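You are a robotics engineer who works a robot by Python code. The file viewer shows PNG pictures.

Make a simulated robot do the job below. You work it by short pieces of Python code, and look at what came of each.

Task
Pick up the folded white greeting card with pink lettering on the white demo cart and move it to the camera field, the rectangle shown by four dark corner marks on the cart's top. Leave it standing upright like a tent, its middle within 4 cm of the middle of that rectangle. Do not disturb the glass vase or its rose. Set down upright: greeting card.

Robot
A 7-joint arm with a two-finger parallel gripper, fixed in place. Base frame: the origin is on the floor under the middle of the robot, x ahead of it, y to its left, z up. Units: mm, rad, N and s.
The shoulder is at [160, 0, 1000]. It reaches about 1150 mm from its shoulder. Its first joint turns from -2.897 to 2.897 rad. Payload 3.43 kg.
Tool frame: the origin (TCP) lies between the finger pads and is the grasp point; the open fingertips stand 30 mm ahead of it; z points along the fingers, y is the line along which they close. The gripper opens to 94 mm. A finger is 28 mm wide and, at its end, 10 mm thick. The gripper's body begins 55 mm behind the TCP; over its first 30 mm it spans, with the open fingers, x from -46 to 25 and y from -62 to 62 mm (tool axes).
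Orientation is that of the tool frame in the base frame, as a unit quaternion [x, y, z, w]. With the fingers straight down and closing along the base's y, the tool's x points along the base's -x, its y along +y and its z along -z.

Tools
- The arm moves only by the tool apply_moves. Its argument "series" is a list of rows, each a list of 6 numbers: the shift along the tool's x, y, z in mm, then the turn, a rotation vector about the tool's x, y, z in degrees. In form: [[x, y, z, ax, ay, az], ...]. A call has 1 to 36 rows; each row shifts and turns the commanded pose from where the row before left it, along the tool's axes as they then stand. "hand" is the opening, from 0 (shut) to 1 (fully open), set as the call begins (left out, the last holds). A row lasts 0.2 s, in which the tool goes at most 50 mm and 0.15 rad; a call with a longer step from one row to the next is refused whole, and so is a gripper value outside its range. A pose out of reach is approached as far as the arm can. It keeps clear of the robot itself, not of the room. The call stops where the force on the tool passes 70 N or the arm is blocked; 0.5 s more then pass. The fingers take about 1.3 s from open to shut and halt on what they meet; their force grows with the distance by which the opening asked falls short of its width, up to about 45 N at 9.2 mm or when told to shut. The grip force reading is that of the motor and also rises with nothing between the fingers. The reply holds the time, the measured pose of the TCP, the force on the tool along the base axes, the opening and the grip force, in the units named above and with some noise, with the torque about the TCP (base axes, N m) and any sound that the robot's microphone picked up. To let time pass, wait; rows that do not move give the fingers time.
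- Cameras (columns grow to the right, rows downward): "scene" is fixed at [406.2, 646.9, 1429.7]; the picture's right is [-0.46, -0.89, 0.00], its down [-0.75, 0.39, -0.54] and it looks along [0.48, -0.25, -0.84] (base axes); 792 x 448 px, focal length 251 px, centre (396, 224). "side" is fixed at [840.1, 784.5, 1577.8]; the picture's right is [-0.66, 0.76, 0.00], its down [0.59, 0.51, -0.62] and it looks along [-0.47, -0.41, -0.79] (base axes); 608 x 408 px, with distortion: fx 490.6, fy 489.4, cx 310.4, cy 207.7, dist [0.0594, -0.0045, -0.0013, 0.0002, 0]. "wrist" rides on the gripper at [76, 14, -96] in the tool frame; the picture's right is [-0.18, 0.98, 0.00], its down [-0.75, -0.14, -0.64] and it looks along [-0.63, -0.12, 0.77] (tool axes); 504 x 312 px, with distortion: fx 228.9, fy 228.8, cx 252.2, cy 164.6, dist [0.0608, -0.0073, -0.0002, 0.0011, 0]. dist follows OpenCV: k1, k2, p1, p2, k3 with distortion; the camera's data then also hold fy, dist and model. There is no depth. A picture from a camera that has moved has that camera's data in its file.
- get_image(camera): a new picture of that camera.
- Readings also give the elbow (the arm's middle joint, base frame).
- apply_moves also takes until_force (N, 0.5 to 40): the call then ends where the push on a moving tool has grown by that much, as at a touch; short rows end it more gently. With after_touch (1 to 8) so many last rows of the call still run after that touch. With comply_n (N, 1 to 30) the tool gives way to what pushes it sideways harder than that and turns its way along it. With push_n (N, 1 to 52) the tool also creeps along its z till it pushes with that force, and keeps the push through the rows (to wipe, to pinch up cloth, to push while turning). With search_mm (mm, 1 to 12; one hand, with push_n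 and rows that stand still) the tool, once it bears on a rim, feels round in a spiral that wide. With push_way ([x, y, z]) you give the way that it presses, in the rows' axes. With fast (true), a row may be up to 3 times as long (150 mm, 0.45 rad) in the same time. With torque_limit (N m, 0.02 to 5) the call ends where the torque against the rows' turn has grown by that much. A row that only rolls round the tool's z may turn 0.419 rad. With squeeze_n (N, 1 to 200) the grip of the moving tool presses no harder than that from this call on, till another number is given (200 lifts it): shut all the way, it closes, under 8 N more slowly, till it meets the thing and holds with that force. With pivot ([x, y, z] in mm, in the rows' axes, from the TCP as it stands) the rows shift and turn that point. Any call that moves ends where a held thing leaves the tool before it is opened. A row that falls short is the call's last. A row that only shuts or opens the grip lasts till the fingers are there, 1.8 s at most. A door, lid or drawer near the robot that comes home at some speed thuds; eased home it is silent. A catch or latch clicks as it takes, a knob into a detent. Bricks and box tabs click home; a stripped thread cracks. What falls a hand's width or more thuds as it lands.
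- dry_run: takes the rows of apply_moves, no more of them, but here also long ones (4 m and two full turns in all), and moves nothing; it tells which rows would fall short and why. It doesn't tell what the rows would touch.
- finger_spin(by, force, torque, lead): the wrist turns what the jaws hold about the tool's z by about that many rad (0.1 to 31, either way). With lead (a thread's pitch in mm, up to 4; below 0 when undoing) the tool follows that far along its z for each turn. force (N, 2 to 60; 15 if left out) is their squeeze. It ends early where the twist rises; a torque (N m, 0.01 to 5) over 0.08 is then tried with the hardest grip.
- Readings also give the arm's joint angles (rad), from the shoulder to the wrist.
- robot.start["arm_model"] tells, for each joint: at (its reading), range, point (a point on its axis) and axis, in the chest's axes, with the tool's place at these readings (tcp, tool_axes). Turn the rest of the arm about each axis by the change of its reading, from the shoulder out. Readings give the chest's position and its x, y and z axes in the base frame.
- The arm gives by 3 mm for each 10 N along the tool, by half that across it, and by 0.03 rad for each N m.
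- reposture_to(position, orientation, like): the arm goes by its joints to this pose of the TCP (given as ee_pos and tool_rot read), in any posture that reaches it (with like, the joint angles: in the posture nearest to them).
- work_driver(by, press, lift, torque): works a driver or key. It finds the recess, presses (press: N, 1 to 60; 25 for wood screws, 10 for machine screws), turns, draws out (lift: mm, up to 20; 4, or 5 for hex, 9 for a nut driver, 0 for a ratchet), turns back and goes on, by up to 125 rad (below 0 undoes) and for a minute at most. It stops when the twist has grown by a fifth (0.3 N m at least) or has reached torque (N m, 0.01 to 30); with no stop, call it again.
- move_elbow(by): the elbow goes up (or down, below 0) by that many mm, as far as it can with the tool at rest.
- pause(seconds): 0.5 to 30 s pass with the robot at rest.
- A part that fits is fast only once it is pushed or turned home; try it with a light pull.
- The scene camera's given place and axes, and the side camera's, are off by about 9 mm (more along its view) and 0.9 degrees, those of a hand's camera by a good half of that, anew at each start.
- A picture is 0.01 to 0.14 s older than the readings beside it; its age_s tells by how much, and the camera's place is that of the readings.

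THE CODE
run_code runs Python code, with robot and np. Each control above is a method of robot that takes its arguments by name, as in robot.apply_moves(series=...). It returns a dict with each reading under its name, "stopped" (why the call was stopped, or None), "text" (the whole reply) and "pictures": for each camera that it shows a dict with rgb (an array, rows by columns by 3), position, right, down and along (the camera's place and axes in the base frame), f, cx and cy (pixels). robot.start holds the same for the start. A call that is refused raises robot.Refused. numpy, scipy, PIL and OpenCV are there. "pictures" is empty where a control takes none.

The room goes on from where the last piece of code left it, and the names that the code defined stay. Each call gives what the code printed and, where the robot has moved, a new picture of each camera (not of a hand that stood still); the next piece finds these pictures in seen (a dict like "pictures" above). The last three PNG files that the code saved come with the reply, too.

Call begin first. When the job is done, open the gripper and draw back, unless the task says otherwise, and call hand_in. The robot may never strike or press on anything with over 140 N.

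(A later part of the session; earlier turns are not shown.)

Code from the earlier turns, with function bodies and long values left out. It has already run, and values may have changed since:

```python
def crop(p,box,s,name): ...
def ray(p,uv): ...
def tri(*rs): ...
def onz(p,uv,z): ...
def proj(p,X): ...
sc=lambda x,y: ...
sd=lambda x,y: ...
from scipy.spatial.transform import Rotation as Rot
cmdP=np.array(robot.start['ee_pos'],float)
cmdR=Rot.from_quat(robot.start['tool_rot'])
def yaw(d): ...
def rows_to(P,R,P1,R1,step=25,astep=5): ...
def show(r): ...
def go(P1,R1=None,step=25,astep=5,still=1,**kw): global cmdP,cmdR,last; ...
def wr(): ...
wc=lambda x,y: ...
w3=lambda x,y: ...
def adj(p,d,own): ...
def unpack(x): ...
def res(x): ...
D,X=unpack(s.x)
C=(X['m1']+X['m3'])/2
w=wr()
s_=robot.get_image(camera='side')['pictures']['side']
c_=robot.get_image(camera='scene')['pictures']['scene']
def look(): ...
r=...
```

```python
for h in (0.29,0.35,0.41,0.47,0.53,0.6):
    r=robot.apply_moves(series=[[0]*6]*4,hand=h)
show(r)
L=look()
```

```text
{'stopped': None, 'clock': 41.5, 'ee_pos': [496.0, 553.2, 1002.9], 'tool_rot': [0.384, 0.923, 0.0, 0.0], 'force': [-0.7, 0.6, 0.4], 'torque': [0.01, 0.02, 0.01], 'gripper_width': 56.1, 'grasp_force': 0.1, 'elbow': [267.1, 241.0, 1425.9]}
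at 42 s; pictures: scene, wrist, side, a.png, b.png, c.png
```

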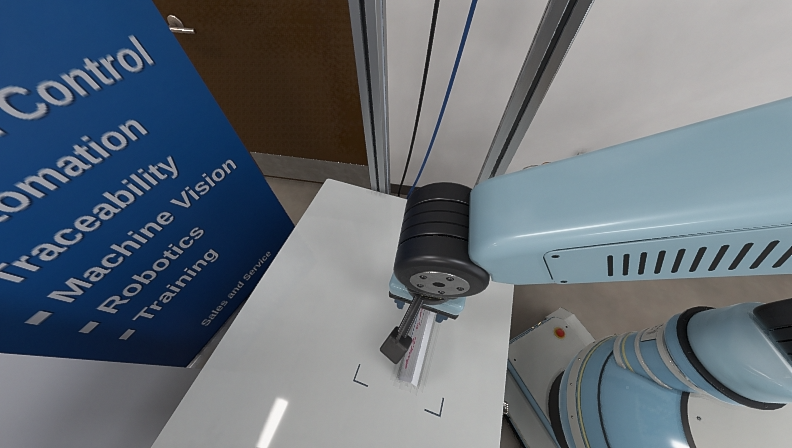

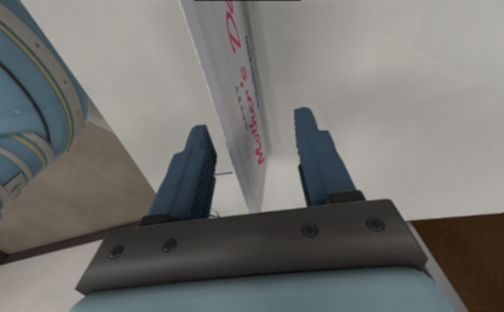

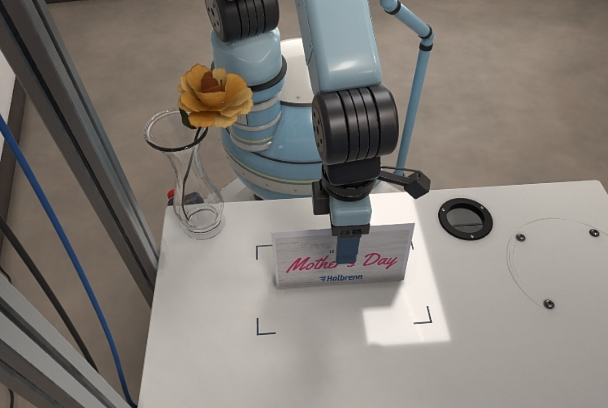

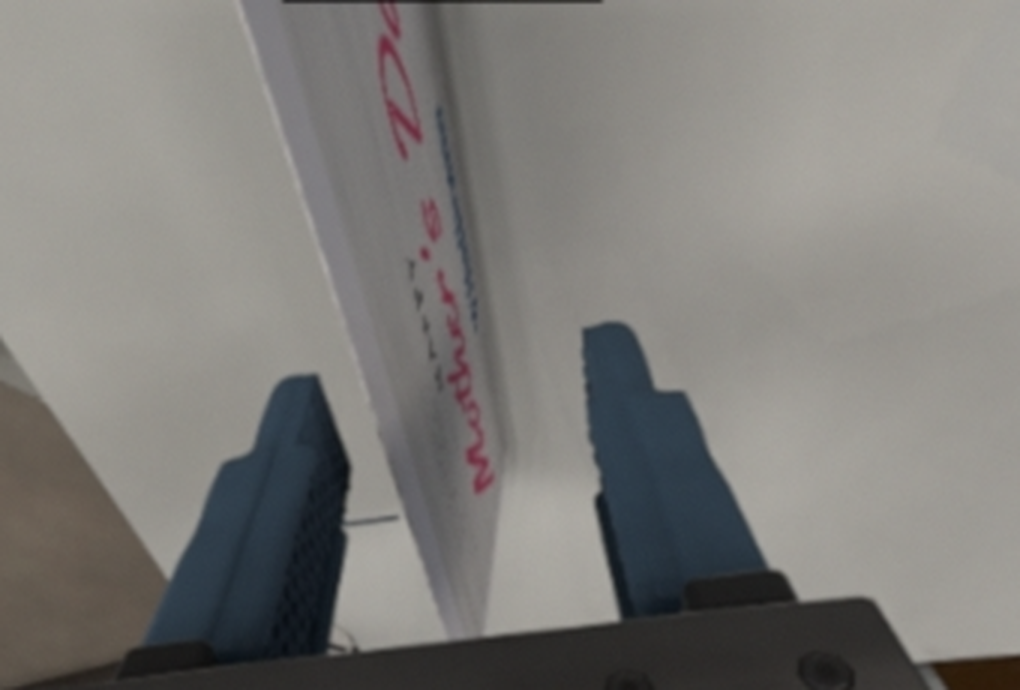

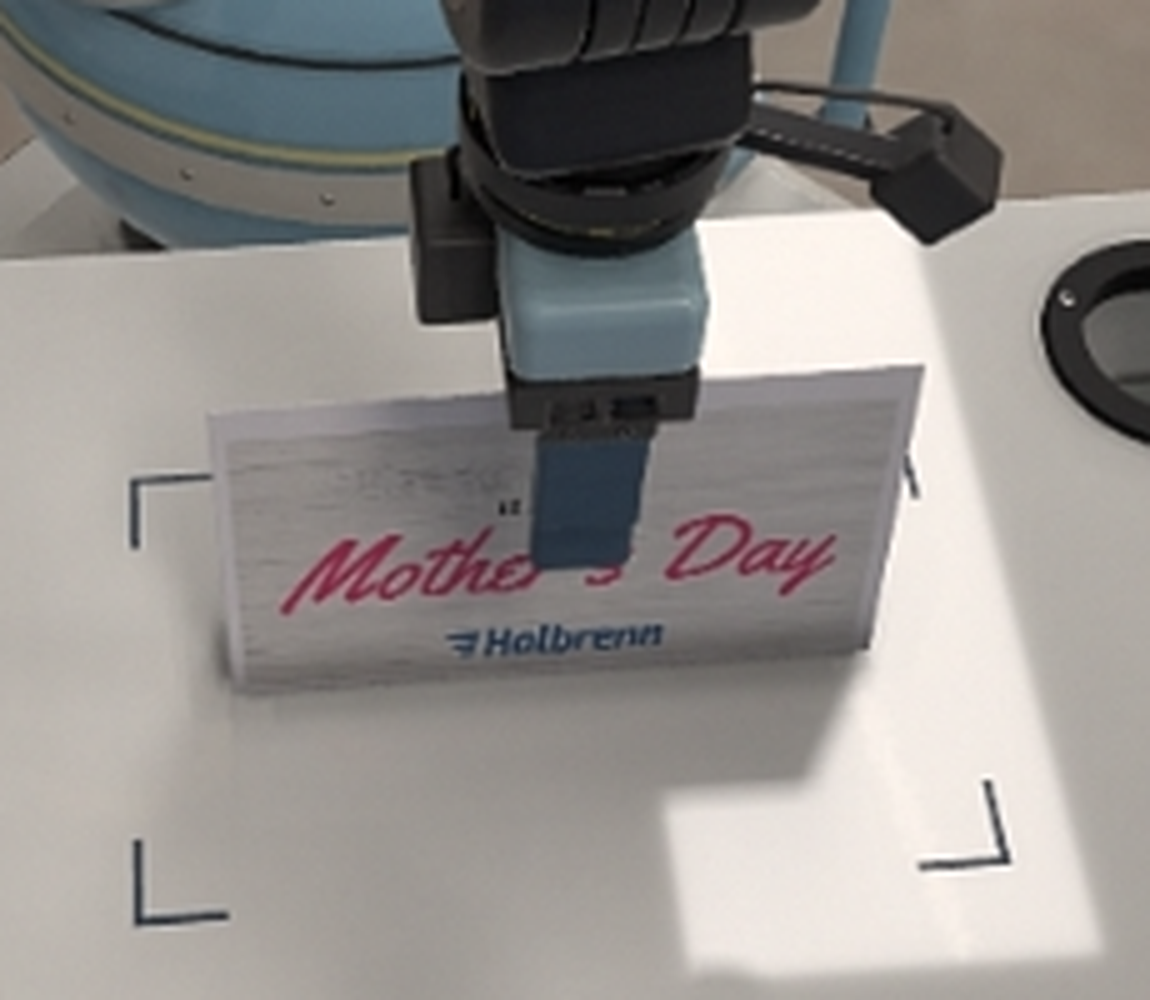

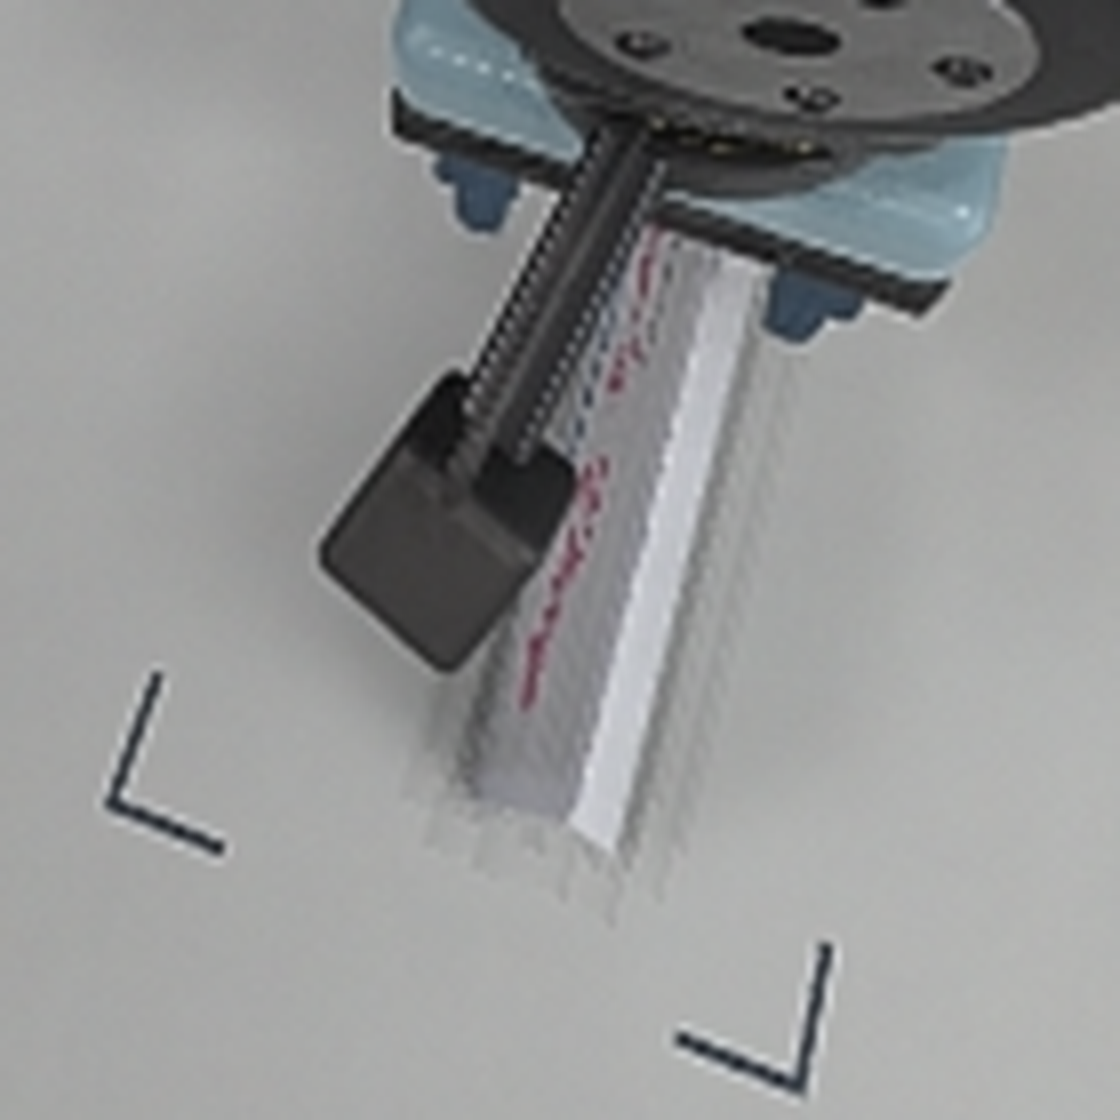

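```python
robot.apply_moves(series=[[0]*6]*4,hand=1)
go([C[0],C[1],1080],yaw(-45),step=12,still=2)
go([C[0]-15,C[1]-5,1110],yaw(-45),step=12,still=3);Wa=wr()
go([C[0]-115,C[1]+95,1100],yaw(-45),step=20,still=3);Wb=wr()
crop(Wa,(100,0,440,230),4,'a.png');crop(Wb,(100,0,440,230),4,'b.png')
s_=robot.get_image(camera='side')['pictures']['side'];crop(s_,(230,150,460,350),5,'c.png')
```

```text
{'stopped': None, 'clock': 45.0, 'ee_pos': [496.3, 552.3, 1080.6], 'tool_rot': [0.384, 0.923, 0.0, 0.0], 'force': [-0.4, 0.8, -0.8], 'torque': [0.01, 0.03, 0.0], 'gripper_width': 93.9, 'grasp_force': 0.0, 'elbow': [260.7, 211.2, 1443.6]}
{'stopped': None, 'clock': 46.3, 'ee_pos': [483.0, 546.8, 1110.5], 'tool_rot': [0.384, 0.923, 0.0, 0.0], 'force': [1.3, -0.1, 0.1], 'torque': [0.0, -0.01, 0.01], 'gripper_width': 93.9, 'grasp_force': 0.1, 'elbow': [247.6, 195.2, 1450.5]}
{'stopped': None, 'clock': 48.6, 'ee_pos': [379.6, 648.3, 1101.6], 'tool_rot': [0.384, 0.923, 0.0, 0.0], 'force': [-0.7, 0.1, -0.4], 'torque': [0.01, -0.01, 0.02], 'gripper_width': 93.9, 'grasp_force': 0.2, 'elbow': [225.2, 250.9, 1426.8]}
at 49 s; pictures: scene, wrist, side, a.png, b.png, c.png
```

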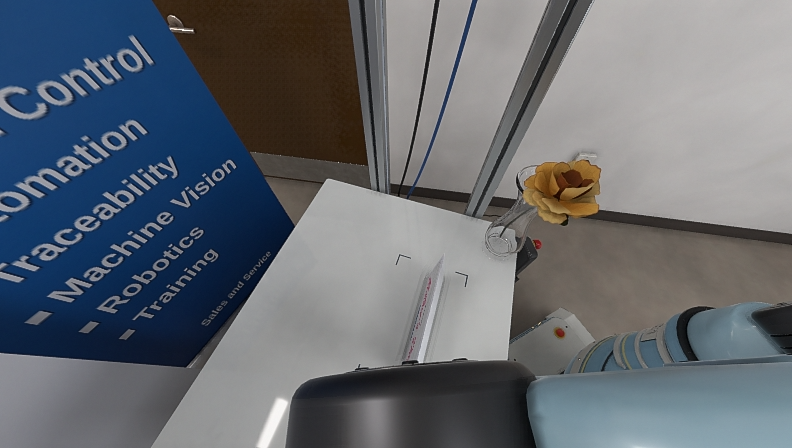

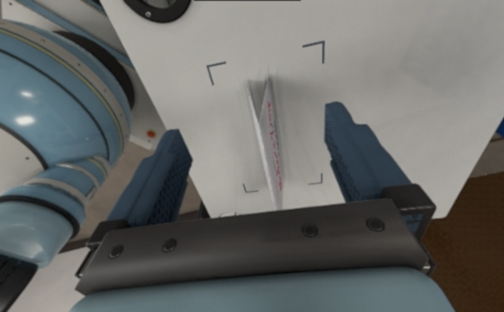

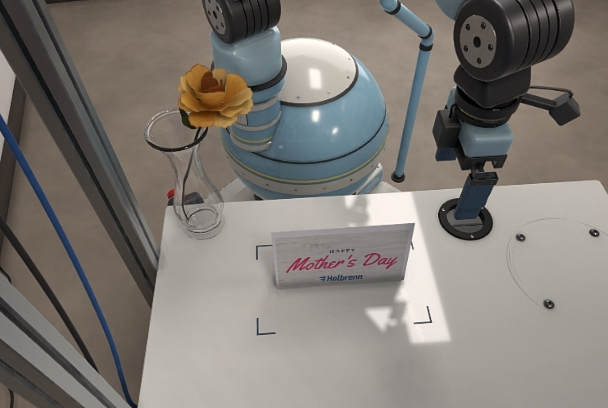

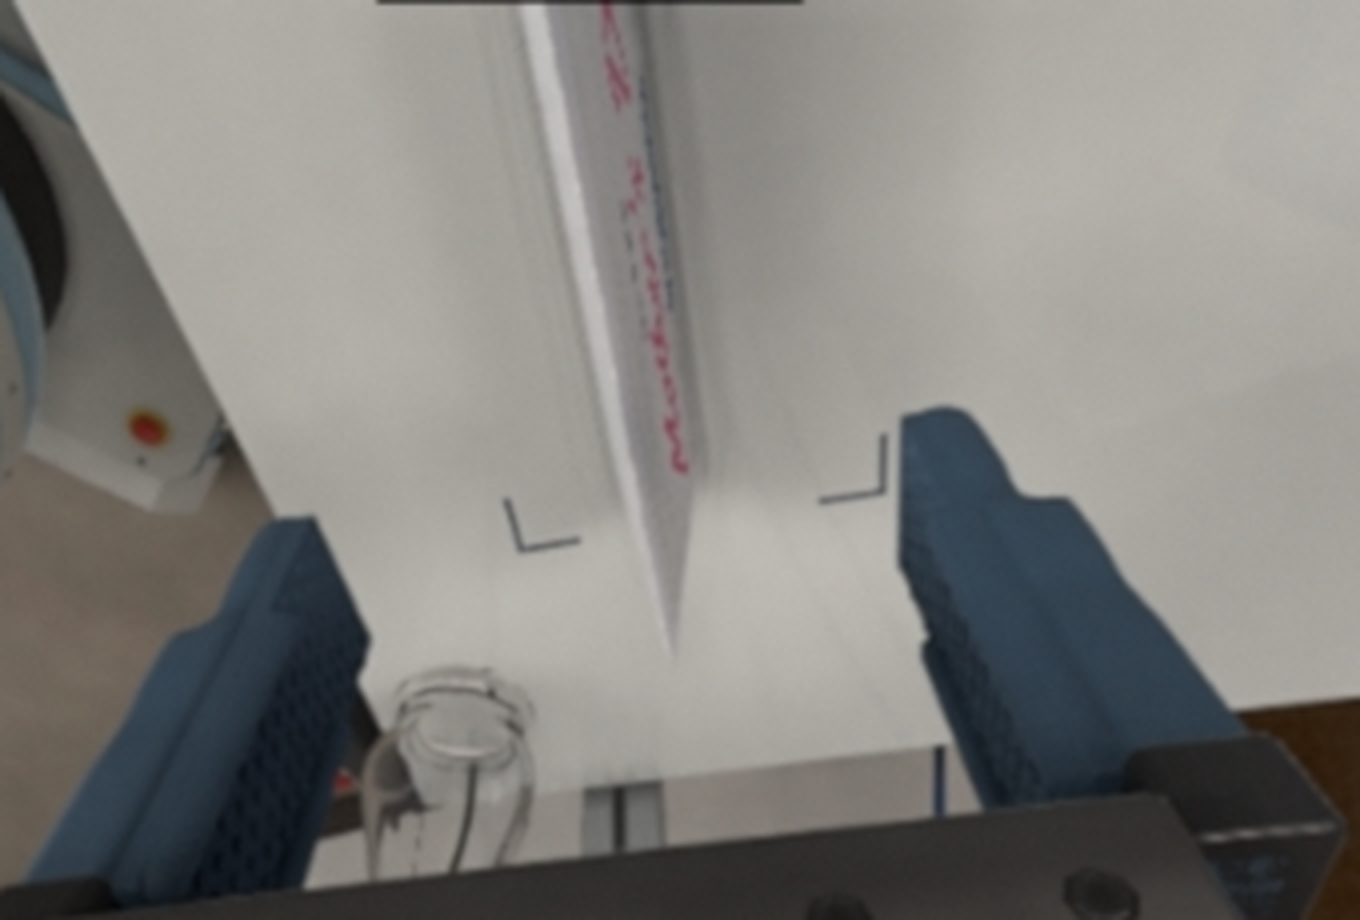

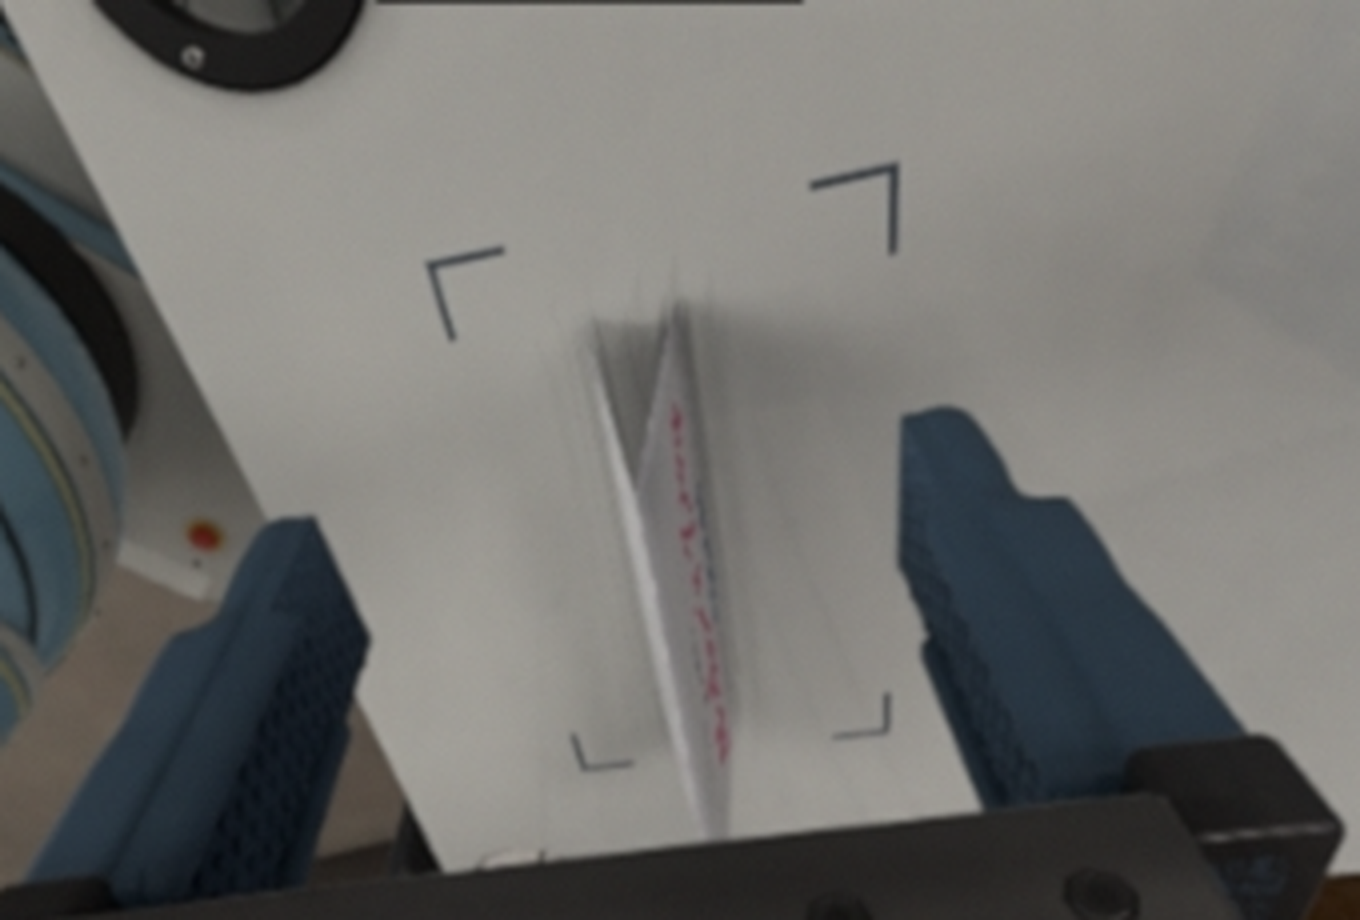

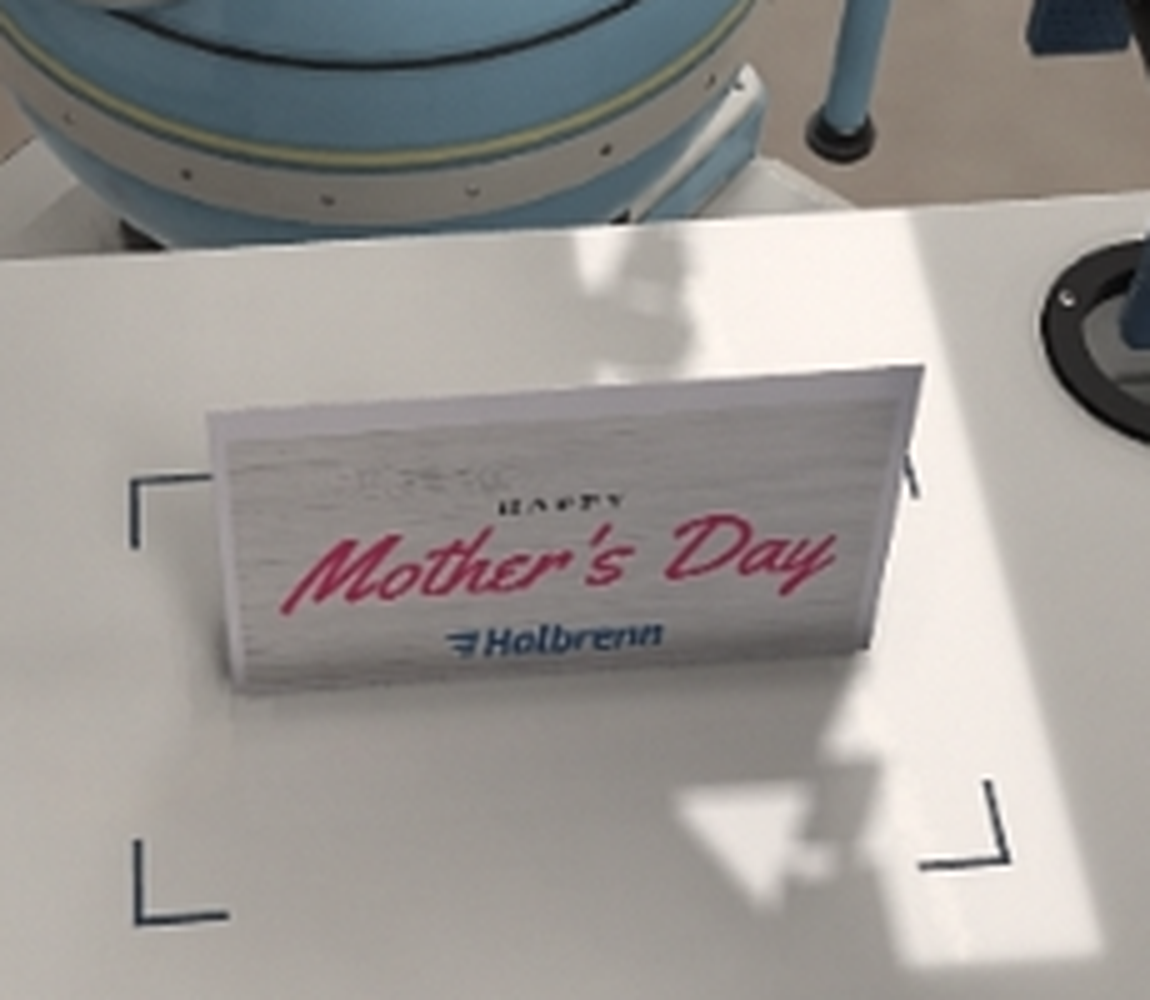

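```python
zt=846.1
wa,wb=adj(Wa,D['w'],0),adj(Wb,D['w'],0);sdA=adj(s_,D['sd'],0)
s5=lambda x,y:(230+x/5-.5,150+y/5-.5)
M=[onz(wb,wc(*p),zt) for p in [(430,265),(896,165),(887,731),(585,768)]];print(np.array(M),np.mean(M,0))
fD=onz(wb,wc(680,305),zt);kD=onz(wb,wc(594,325),zt);print('feet',fD,kD,np.linalg.norm(fD-kD))
rD,e=tri(ray(wb,wc(637,490)),ray(sdA,s5(924,365)));print(rD,e)
rM,e=tri(ray(wa,wc(673,660)),ray(sdA,s5(206,412)));print(rM,e)
print('front feet side',onz(sdA,s5(866,648),zt),onz(sdA,s5(234,690),zt))
print('mid',(rD+rM)/2,np.linalg.norm(((rD+rM)/2-np.mean(M,0))[:2]),np.degrees(np.arctan2(*(rM-rD)[1::-1])))
```

```text
[[339.1 589.3 846.1]
 [457.2 708.7 846.1]
 [653.5 512.4 846.1]
 [535.1 395.5 846.1]] [496.2 551.5 846.1]
feet [424.  630.2 846.1] [401.1 605.6 846.1] 33.66097339874619
[408.5 619.6 984.3] [0.6, 0.6]
[560.3 465.3 980.3] [0.5, 0.5]
front feet side [422.6 632.7 846.1] [574.4 479.4 846.1]
mid [484.4 542.4 982.3] 14.875087070831173 -45.49157433683031
at 49 s; pictures: none, as the robot has not moved
```

```python
ang=np.radians(-45.4);a=np.array([np.cos(ang),np.sin(ang),0]);n=np.array([-a[1],a[0],0]);up=np.array([0,0,1.])
E=(fD+kD)/2; E=E+a*np.dot(rD-E,a)*0.5;print(E)
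tz=(a-up)/np.sqrt(2);RT=Rot.from_matrix(np.array([np.cross(n,tz),n,tz]).T)
def tp(depth,h,lat=0): # depth of tip's upper corner inside the end plane, height of the lower corner
    return E+a*(depth-31.1)+up*(h+31.1)+n*lat
P1=tp(-50,190);P2=tp(-40,30)
print(robot.dry_run(series=rows_to(cmdP,cmdR,P1,RT,500,90)+rows_to(P1,RT,P2,RT,500)+rows_to(P2,RT,tp(15,0),RT,500))['text'])
go(P1,RT,step=15,astep=4,still=2,hand=0)
go(P2,RT,step=12,still=3,until_force=4)
print(last['text'])
w=wr();crop(w,(100,0,440,230),4,'a.png')
```

```text
[411.1 619.3 846.1]
every row is in reach
{'stopped': None, 'clock': 51.9, 'ee_pos': [352.8, 677.8, 1068.1], 'tool_rot': [0.356, 0.853, -0.145, 0.354], 'force': [0.0, -0.2, -0.1], 'torque': [-0.01, 0.03, 0.0], 'gripper_width': 49.1, 'grasp_force': 0.2, 'elbow': [152.5, 366.7, 1341.4]}
{'stopped': None, 'clock': 59.1, 'ee_pos': [360.4, 670.1, 907.4], 'tool_rot': [0.355, 0.853, -0.148, 0.353], 'force': [-0.2, 0.0, 0.0], 'torque': [0.05, 0.03, -0.01], 'gripper_width': 0.0, 'grasp_force': 26.9, 'elbow': [149.4, 412.2, 1283.5]}
clock: 59.1
ee_pos: [360.4, 670.1, 907.4]
tool_rot: [0.355, 0.853, -0.148, 0.353]
force: [-0.2, 0.0, 0.0]
mean force: [-0.12, -0.38, -0.1]
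torque: [0.05, 0.03, -0.01]
gripper_width: 0.0
grasp_force: 26.9
joint angles: [-1.635, 0.883, -0.321, 1.377, -0.391, 1.4, 2.323]
elbow: [149.4, 412.2, 1283.5]
joints allow a turn about the tool's z of: [1.745, -5.76]
chest position: [160.7, -0.4, 999.1]
chest axes: [[1.0, 0.0, -0.0003], [0.0, 1.0, -0.0001], [0.0003, 0.0001, 1.0]]
at 59 s; pictures: scene, wrist, side, a.png
```

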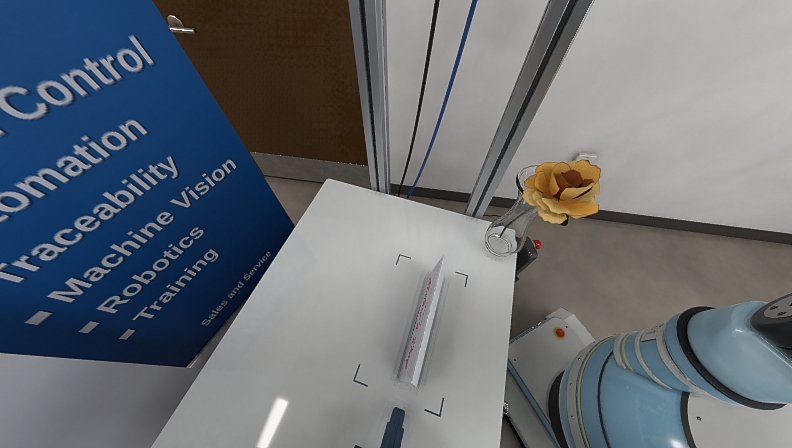

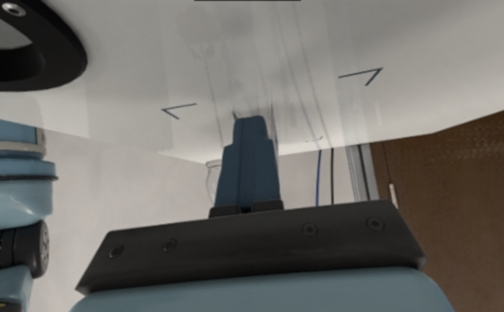

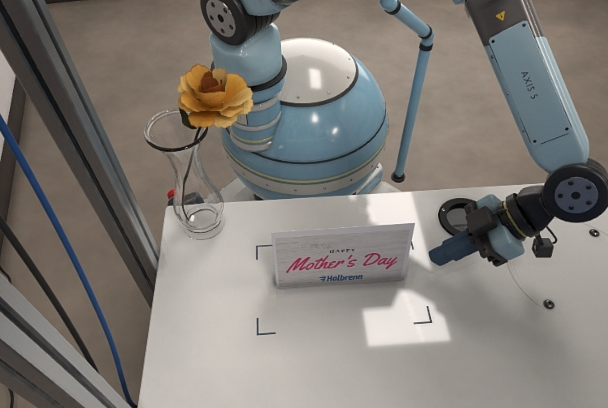

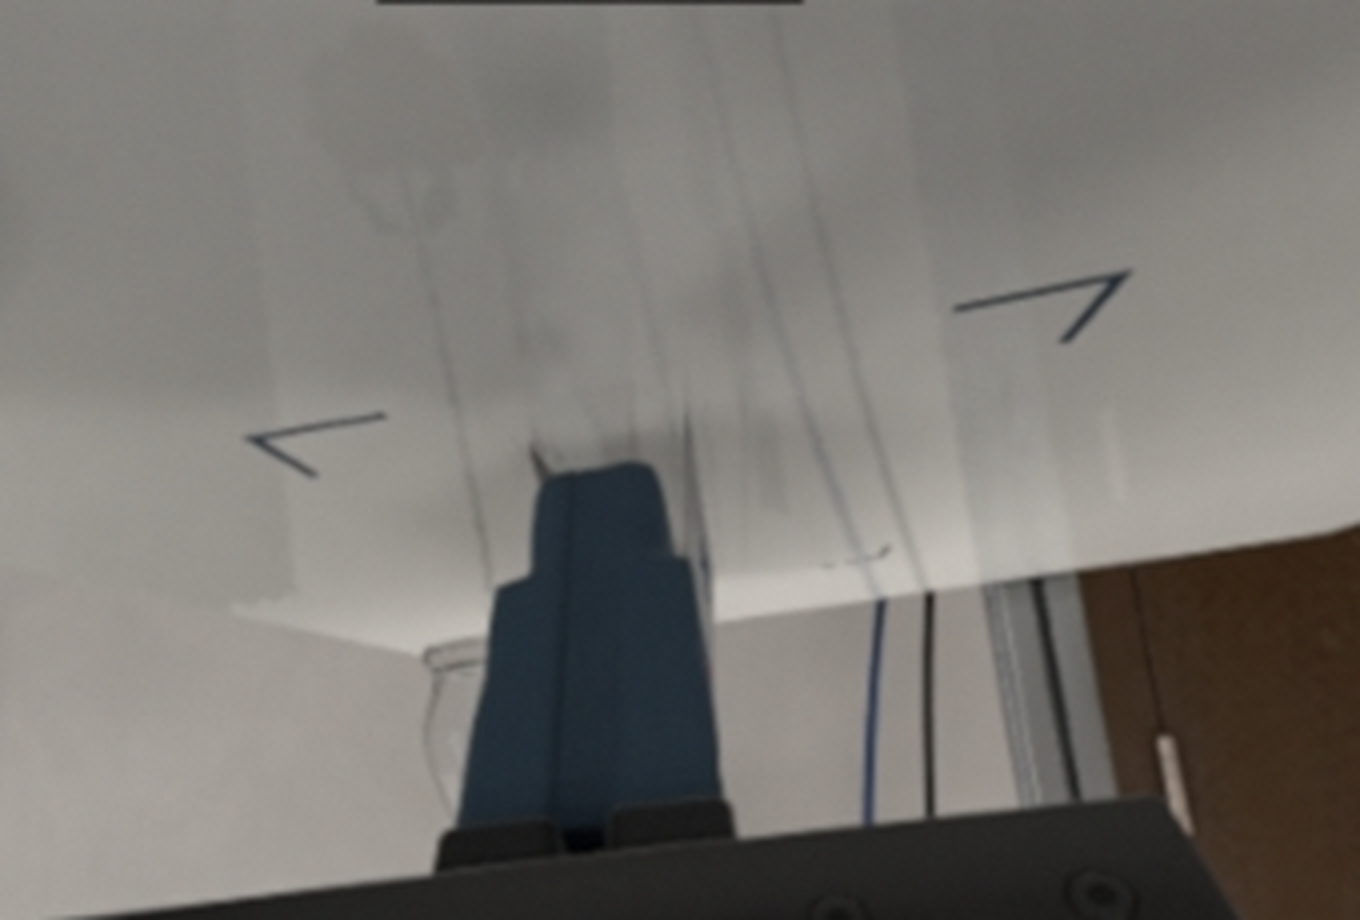

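```python
go(tp(-30,12),RT,step=6,still=2,until_force=3)
r=go(tp(-30,-6),RT,step=1.0,still=2,until_force=2)
zc=r['ee_pos'][2];print('contact h',zc-zt-31.1)
h0=zc-zt-31.1
go(tp(-30,h0+5),RT,step=3,still=4)
w=wr();crop(w,(100,0,440,230),4,'a.png')
s_=robot.get_image(camera='side')['pictures']['side'];crop(s_,(380,190,580,320),6,'b.png')
c_=robot.get_image(camera='scene')['pictures']['scene'];crop(c_,(360,340,460,448),9,'c.png')
```

```text
{'stopped': None, 'clock': 60.6, 'ee_pos': [367.6, 663.9, 890.4], 'tool_rot': [0.355, 0.853, -0.147, 0.354], 'force': [0.6, -0.5, 0.2], 'torque': [0.02, -0.01, -0.03], 'gripper_width': 0.0, 'grasp_force': 26.8, 'elbow': [149.2, 412.9, 1280.2]}
clock: 63.4
ee_pos: [368.0, 664.2, 881.4]
tool_rot: [0.354, 0.853, -0.148, 0.354]
force: [-1.4, 0.0, 2.7]
torque: [-0.03, -0.02, 0.0]
gripper_width: 0.0
grasp_force: 26.7
joint angles: [-1.628, 0.908, -0.323, 1.4, -0.391, 1.353, 2.335]
elbow: [148.1, 419.5, 1275.1]
joints allow a turn about the tool's z of: [1.745, -5.76]
chest position: [160.7, -0.4, 999.1]
chest axes: [[1.0, 0.0, -0.0003], [0.0, 1.0, 0.0], [0.0003, 0.0, 1.0]]
stopped in row 11: the force on the tool changed by as much as was asked; the commanded pose now lies on the row's line, as far along as the tool got
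{'stopped': "stopped in row 11: the force on the tool changed by as much as was asked; the commanded pose now lies on the row's line, as far along as the tool got", 'clock': 63.4, 'ee_pos': [368.0, 664.2, 881.4], 'tool_rot': [0.354, 0.853, -0.148, 0.354], 'force': [-1.4, 0.0, 2.7], 'torque': [-0.03, -0.02, 0.0], 'gripper_width': 0.0, 'grasp_force': 26.7, 'elbow': [148.1, 419.5, 1275.1]}
contact h 4.199999999999953
{'stopped': None, 'clock': 64.6, 'ee_pos': [366.9, 663.3, 885.3], 'tool_rot': [0.355, 0.853, -0.147, 0.354], 'force': [-0.3, -0.2, -0.5], 'torque': [0.03, 0.0, -0.01], 'gripper_width': 0.0, 'grasp_force': 27.1, 'elbow': [146.2, 414.9, 1280.1]}
at 65 s; pictures: scene, wrist, side, a.png, b.png, c.png
```

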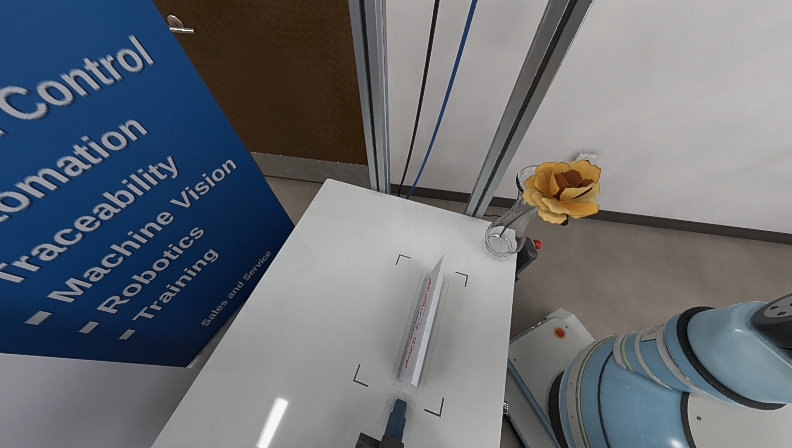

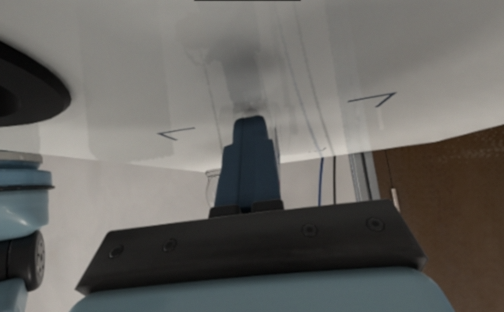

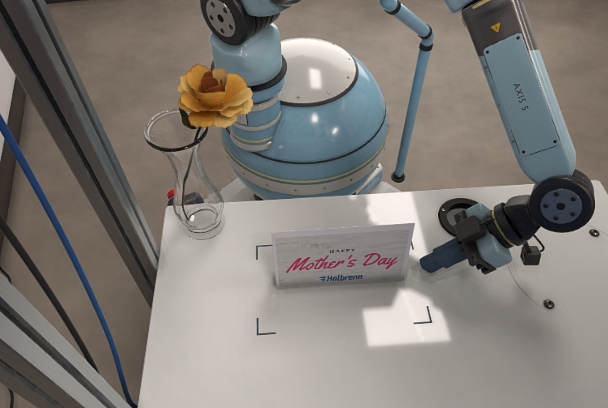

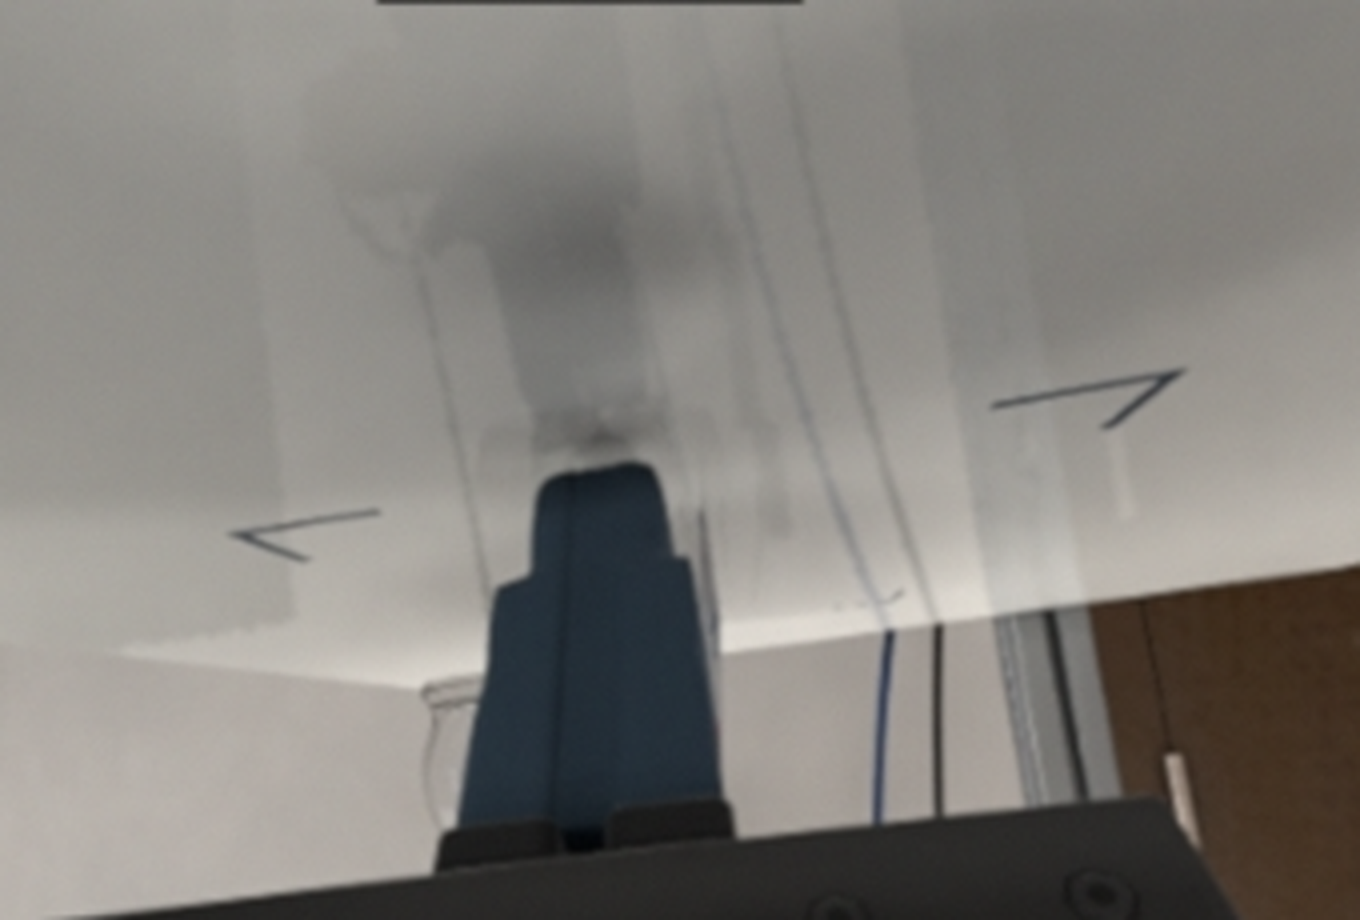

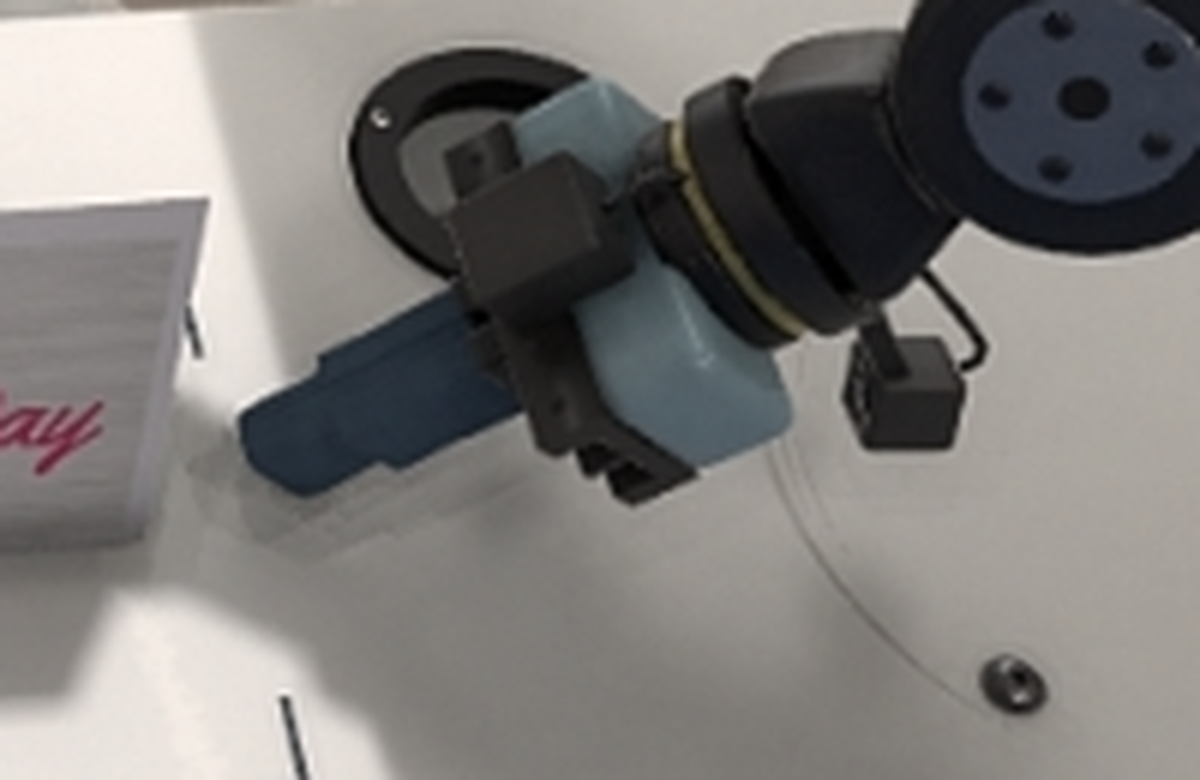

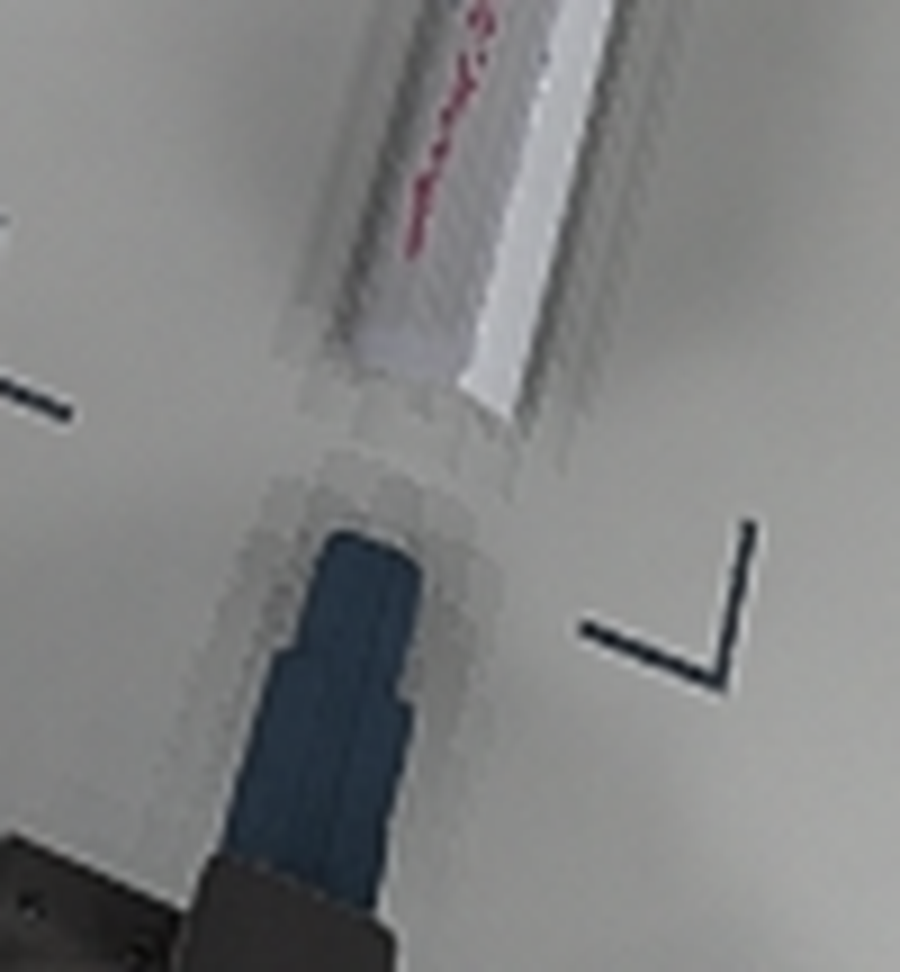

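```python
def look2():
    w=wr();crop(w,(100,0,440,230),3,'a.png')
    s_=robot.get_image(camera='side')['pictures']['side'];crop(s_,(250,190,500,320),5,'b.png')
    c_=robot.get_image(camera='scene')['pictures']['scene'];crop(c_,(360,320,460,430),9,'c.png')
    return w,s_,c_
go(tp(-3,h0+5,-1),RT,step=3,still=4,until_force=3)
L=look2()
```

```text
{'stopped': None, 'clock': 67.6, 'ee_pos': [385.8, 642.6, 886.2], 'tool_rot': [0.355, 0.853, -0.147, 0.354], 'force': [-0.2, -0.4, 0.6], 'torque': [0.03, -0.02, -0.02], 'gripper_width': 0.0, 'grasp_force': 26.6, 'elbow': [154.4, 409.2, 1291.3]}
at 68 s; pictures: scene, wrist, side, a.png, b.png, c.png
```

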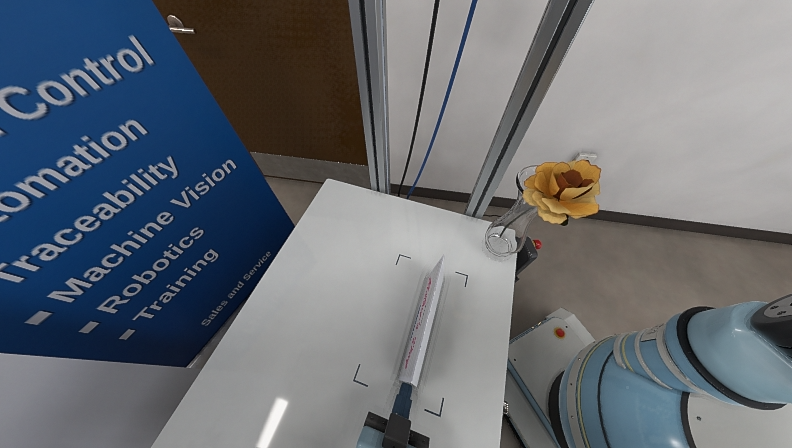

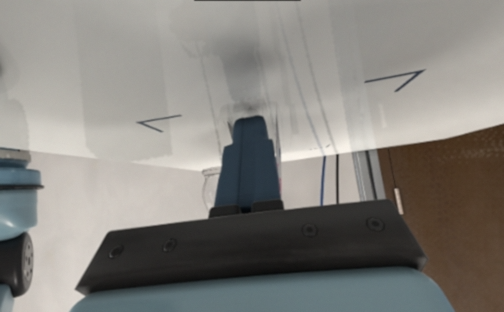

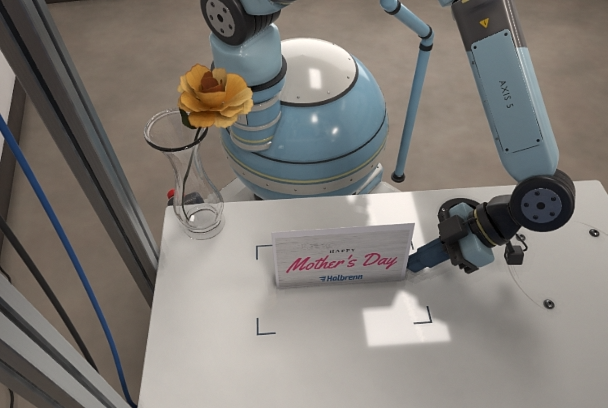

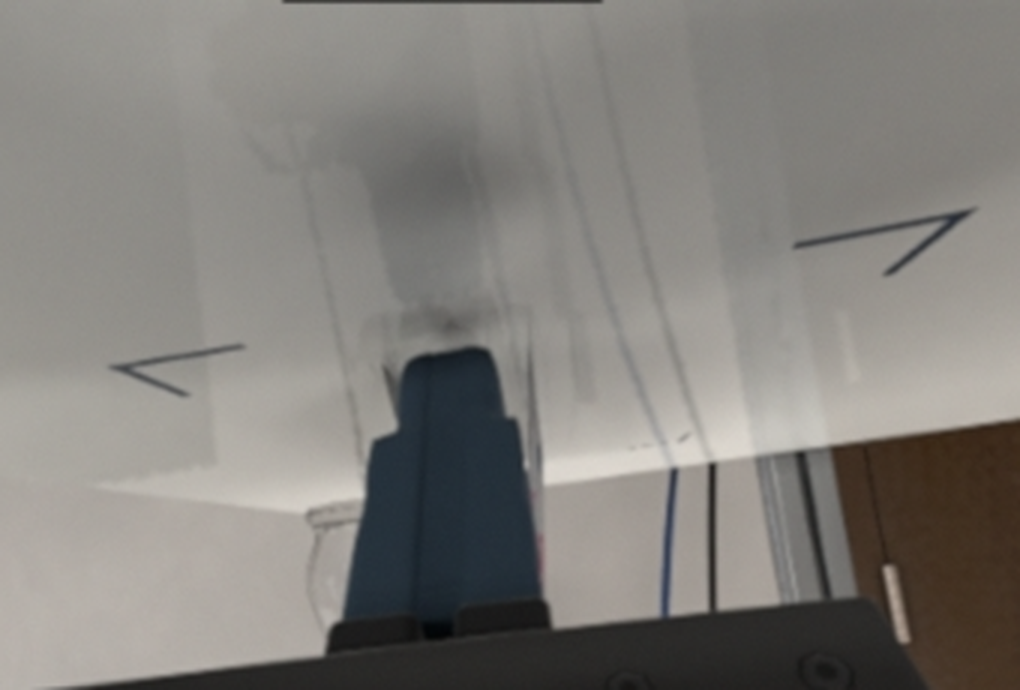

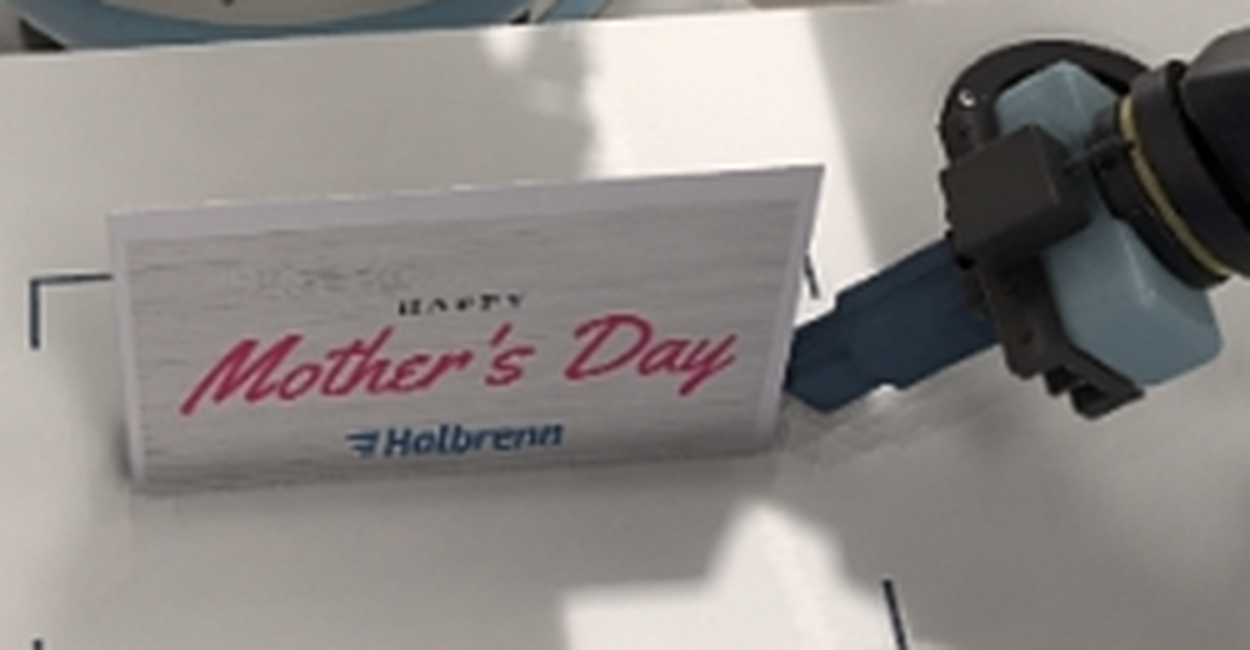

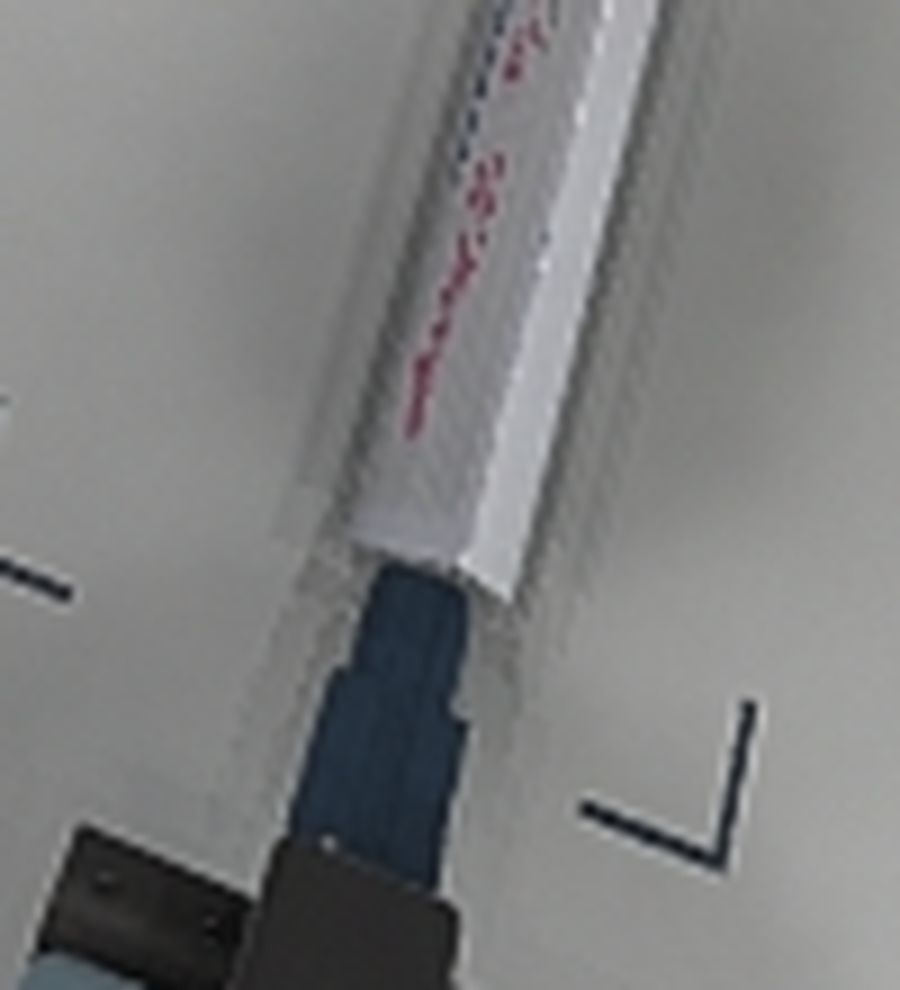

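```python
go(tp(13,h0+4,-1),RT,step=2,still=4,until_force=2)
L=look2()
```

```text
{'stopped': None, 'clock': 70.4, 'ee_pos': [396.6, 631.4, 884.7], 'tool_rot': [0.355, 0.853, -0.147, 0.354], 'force': [0.1, 0.1, 0.3], 'torque': [-0.01, 0.0, 0.01], 'gripper_width': 0.0, 'grasp_force': 26.7, 'elbow': [159.8, 402.5, 1295.5]}
at 70 s; pictures: scene, wrist, side, a.png, b.png, c.png
```

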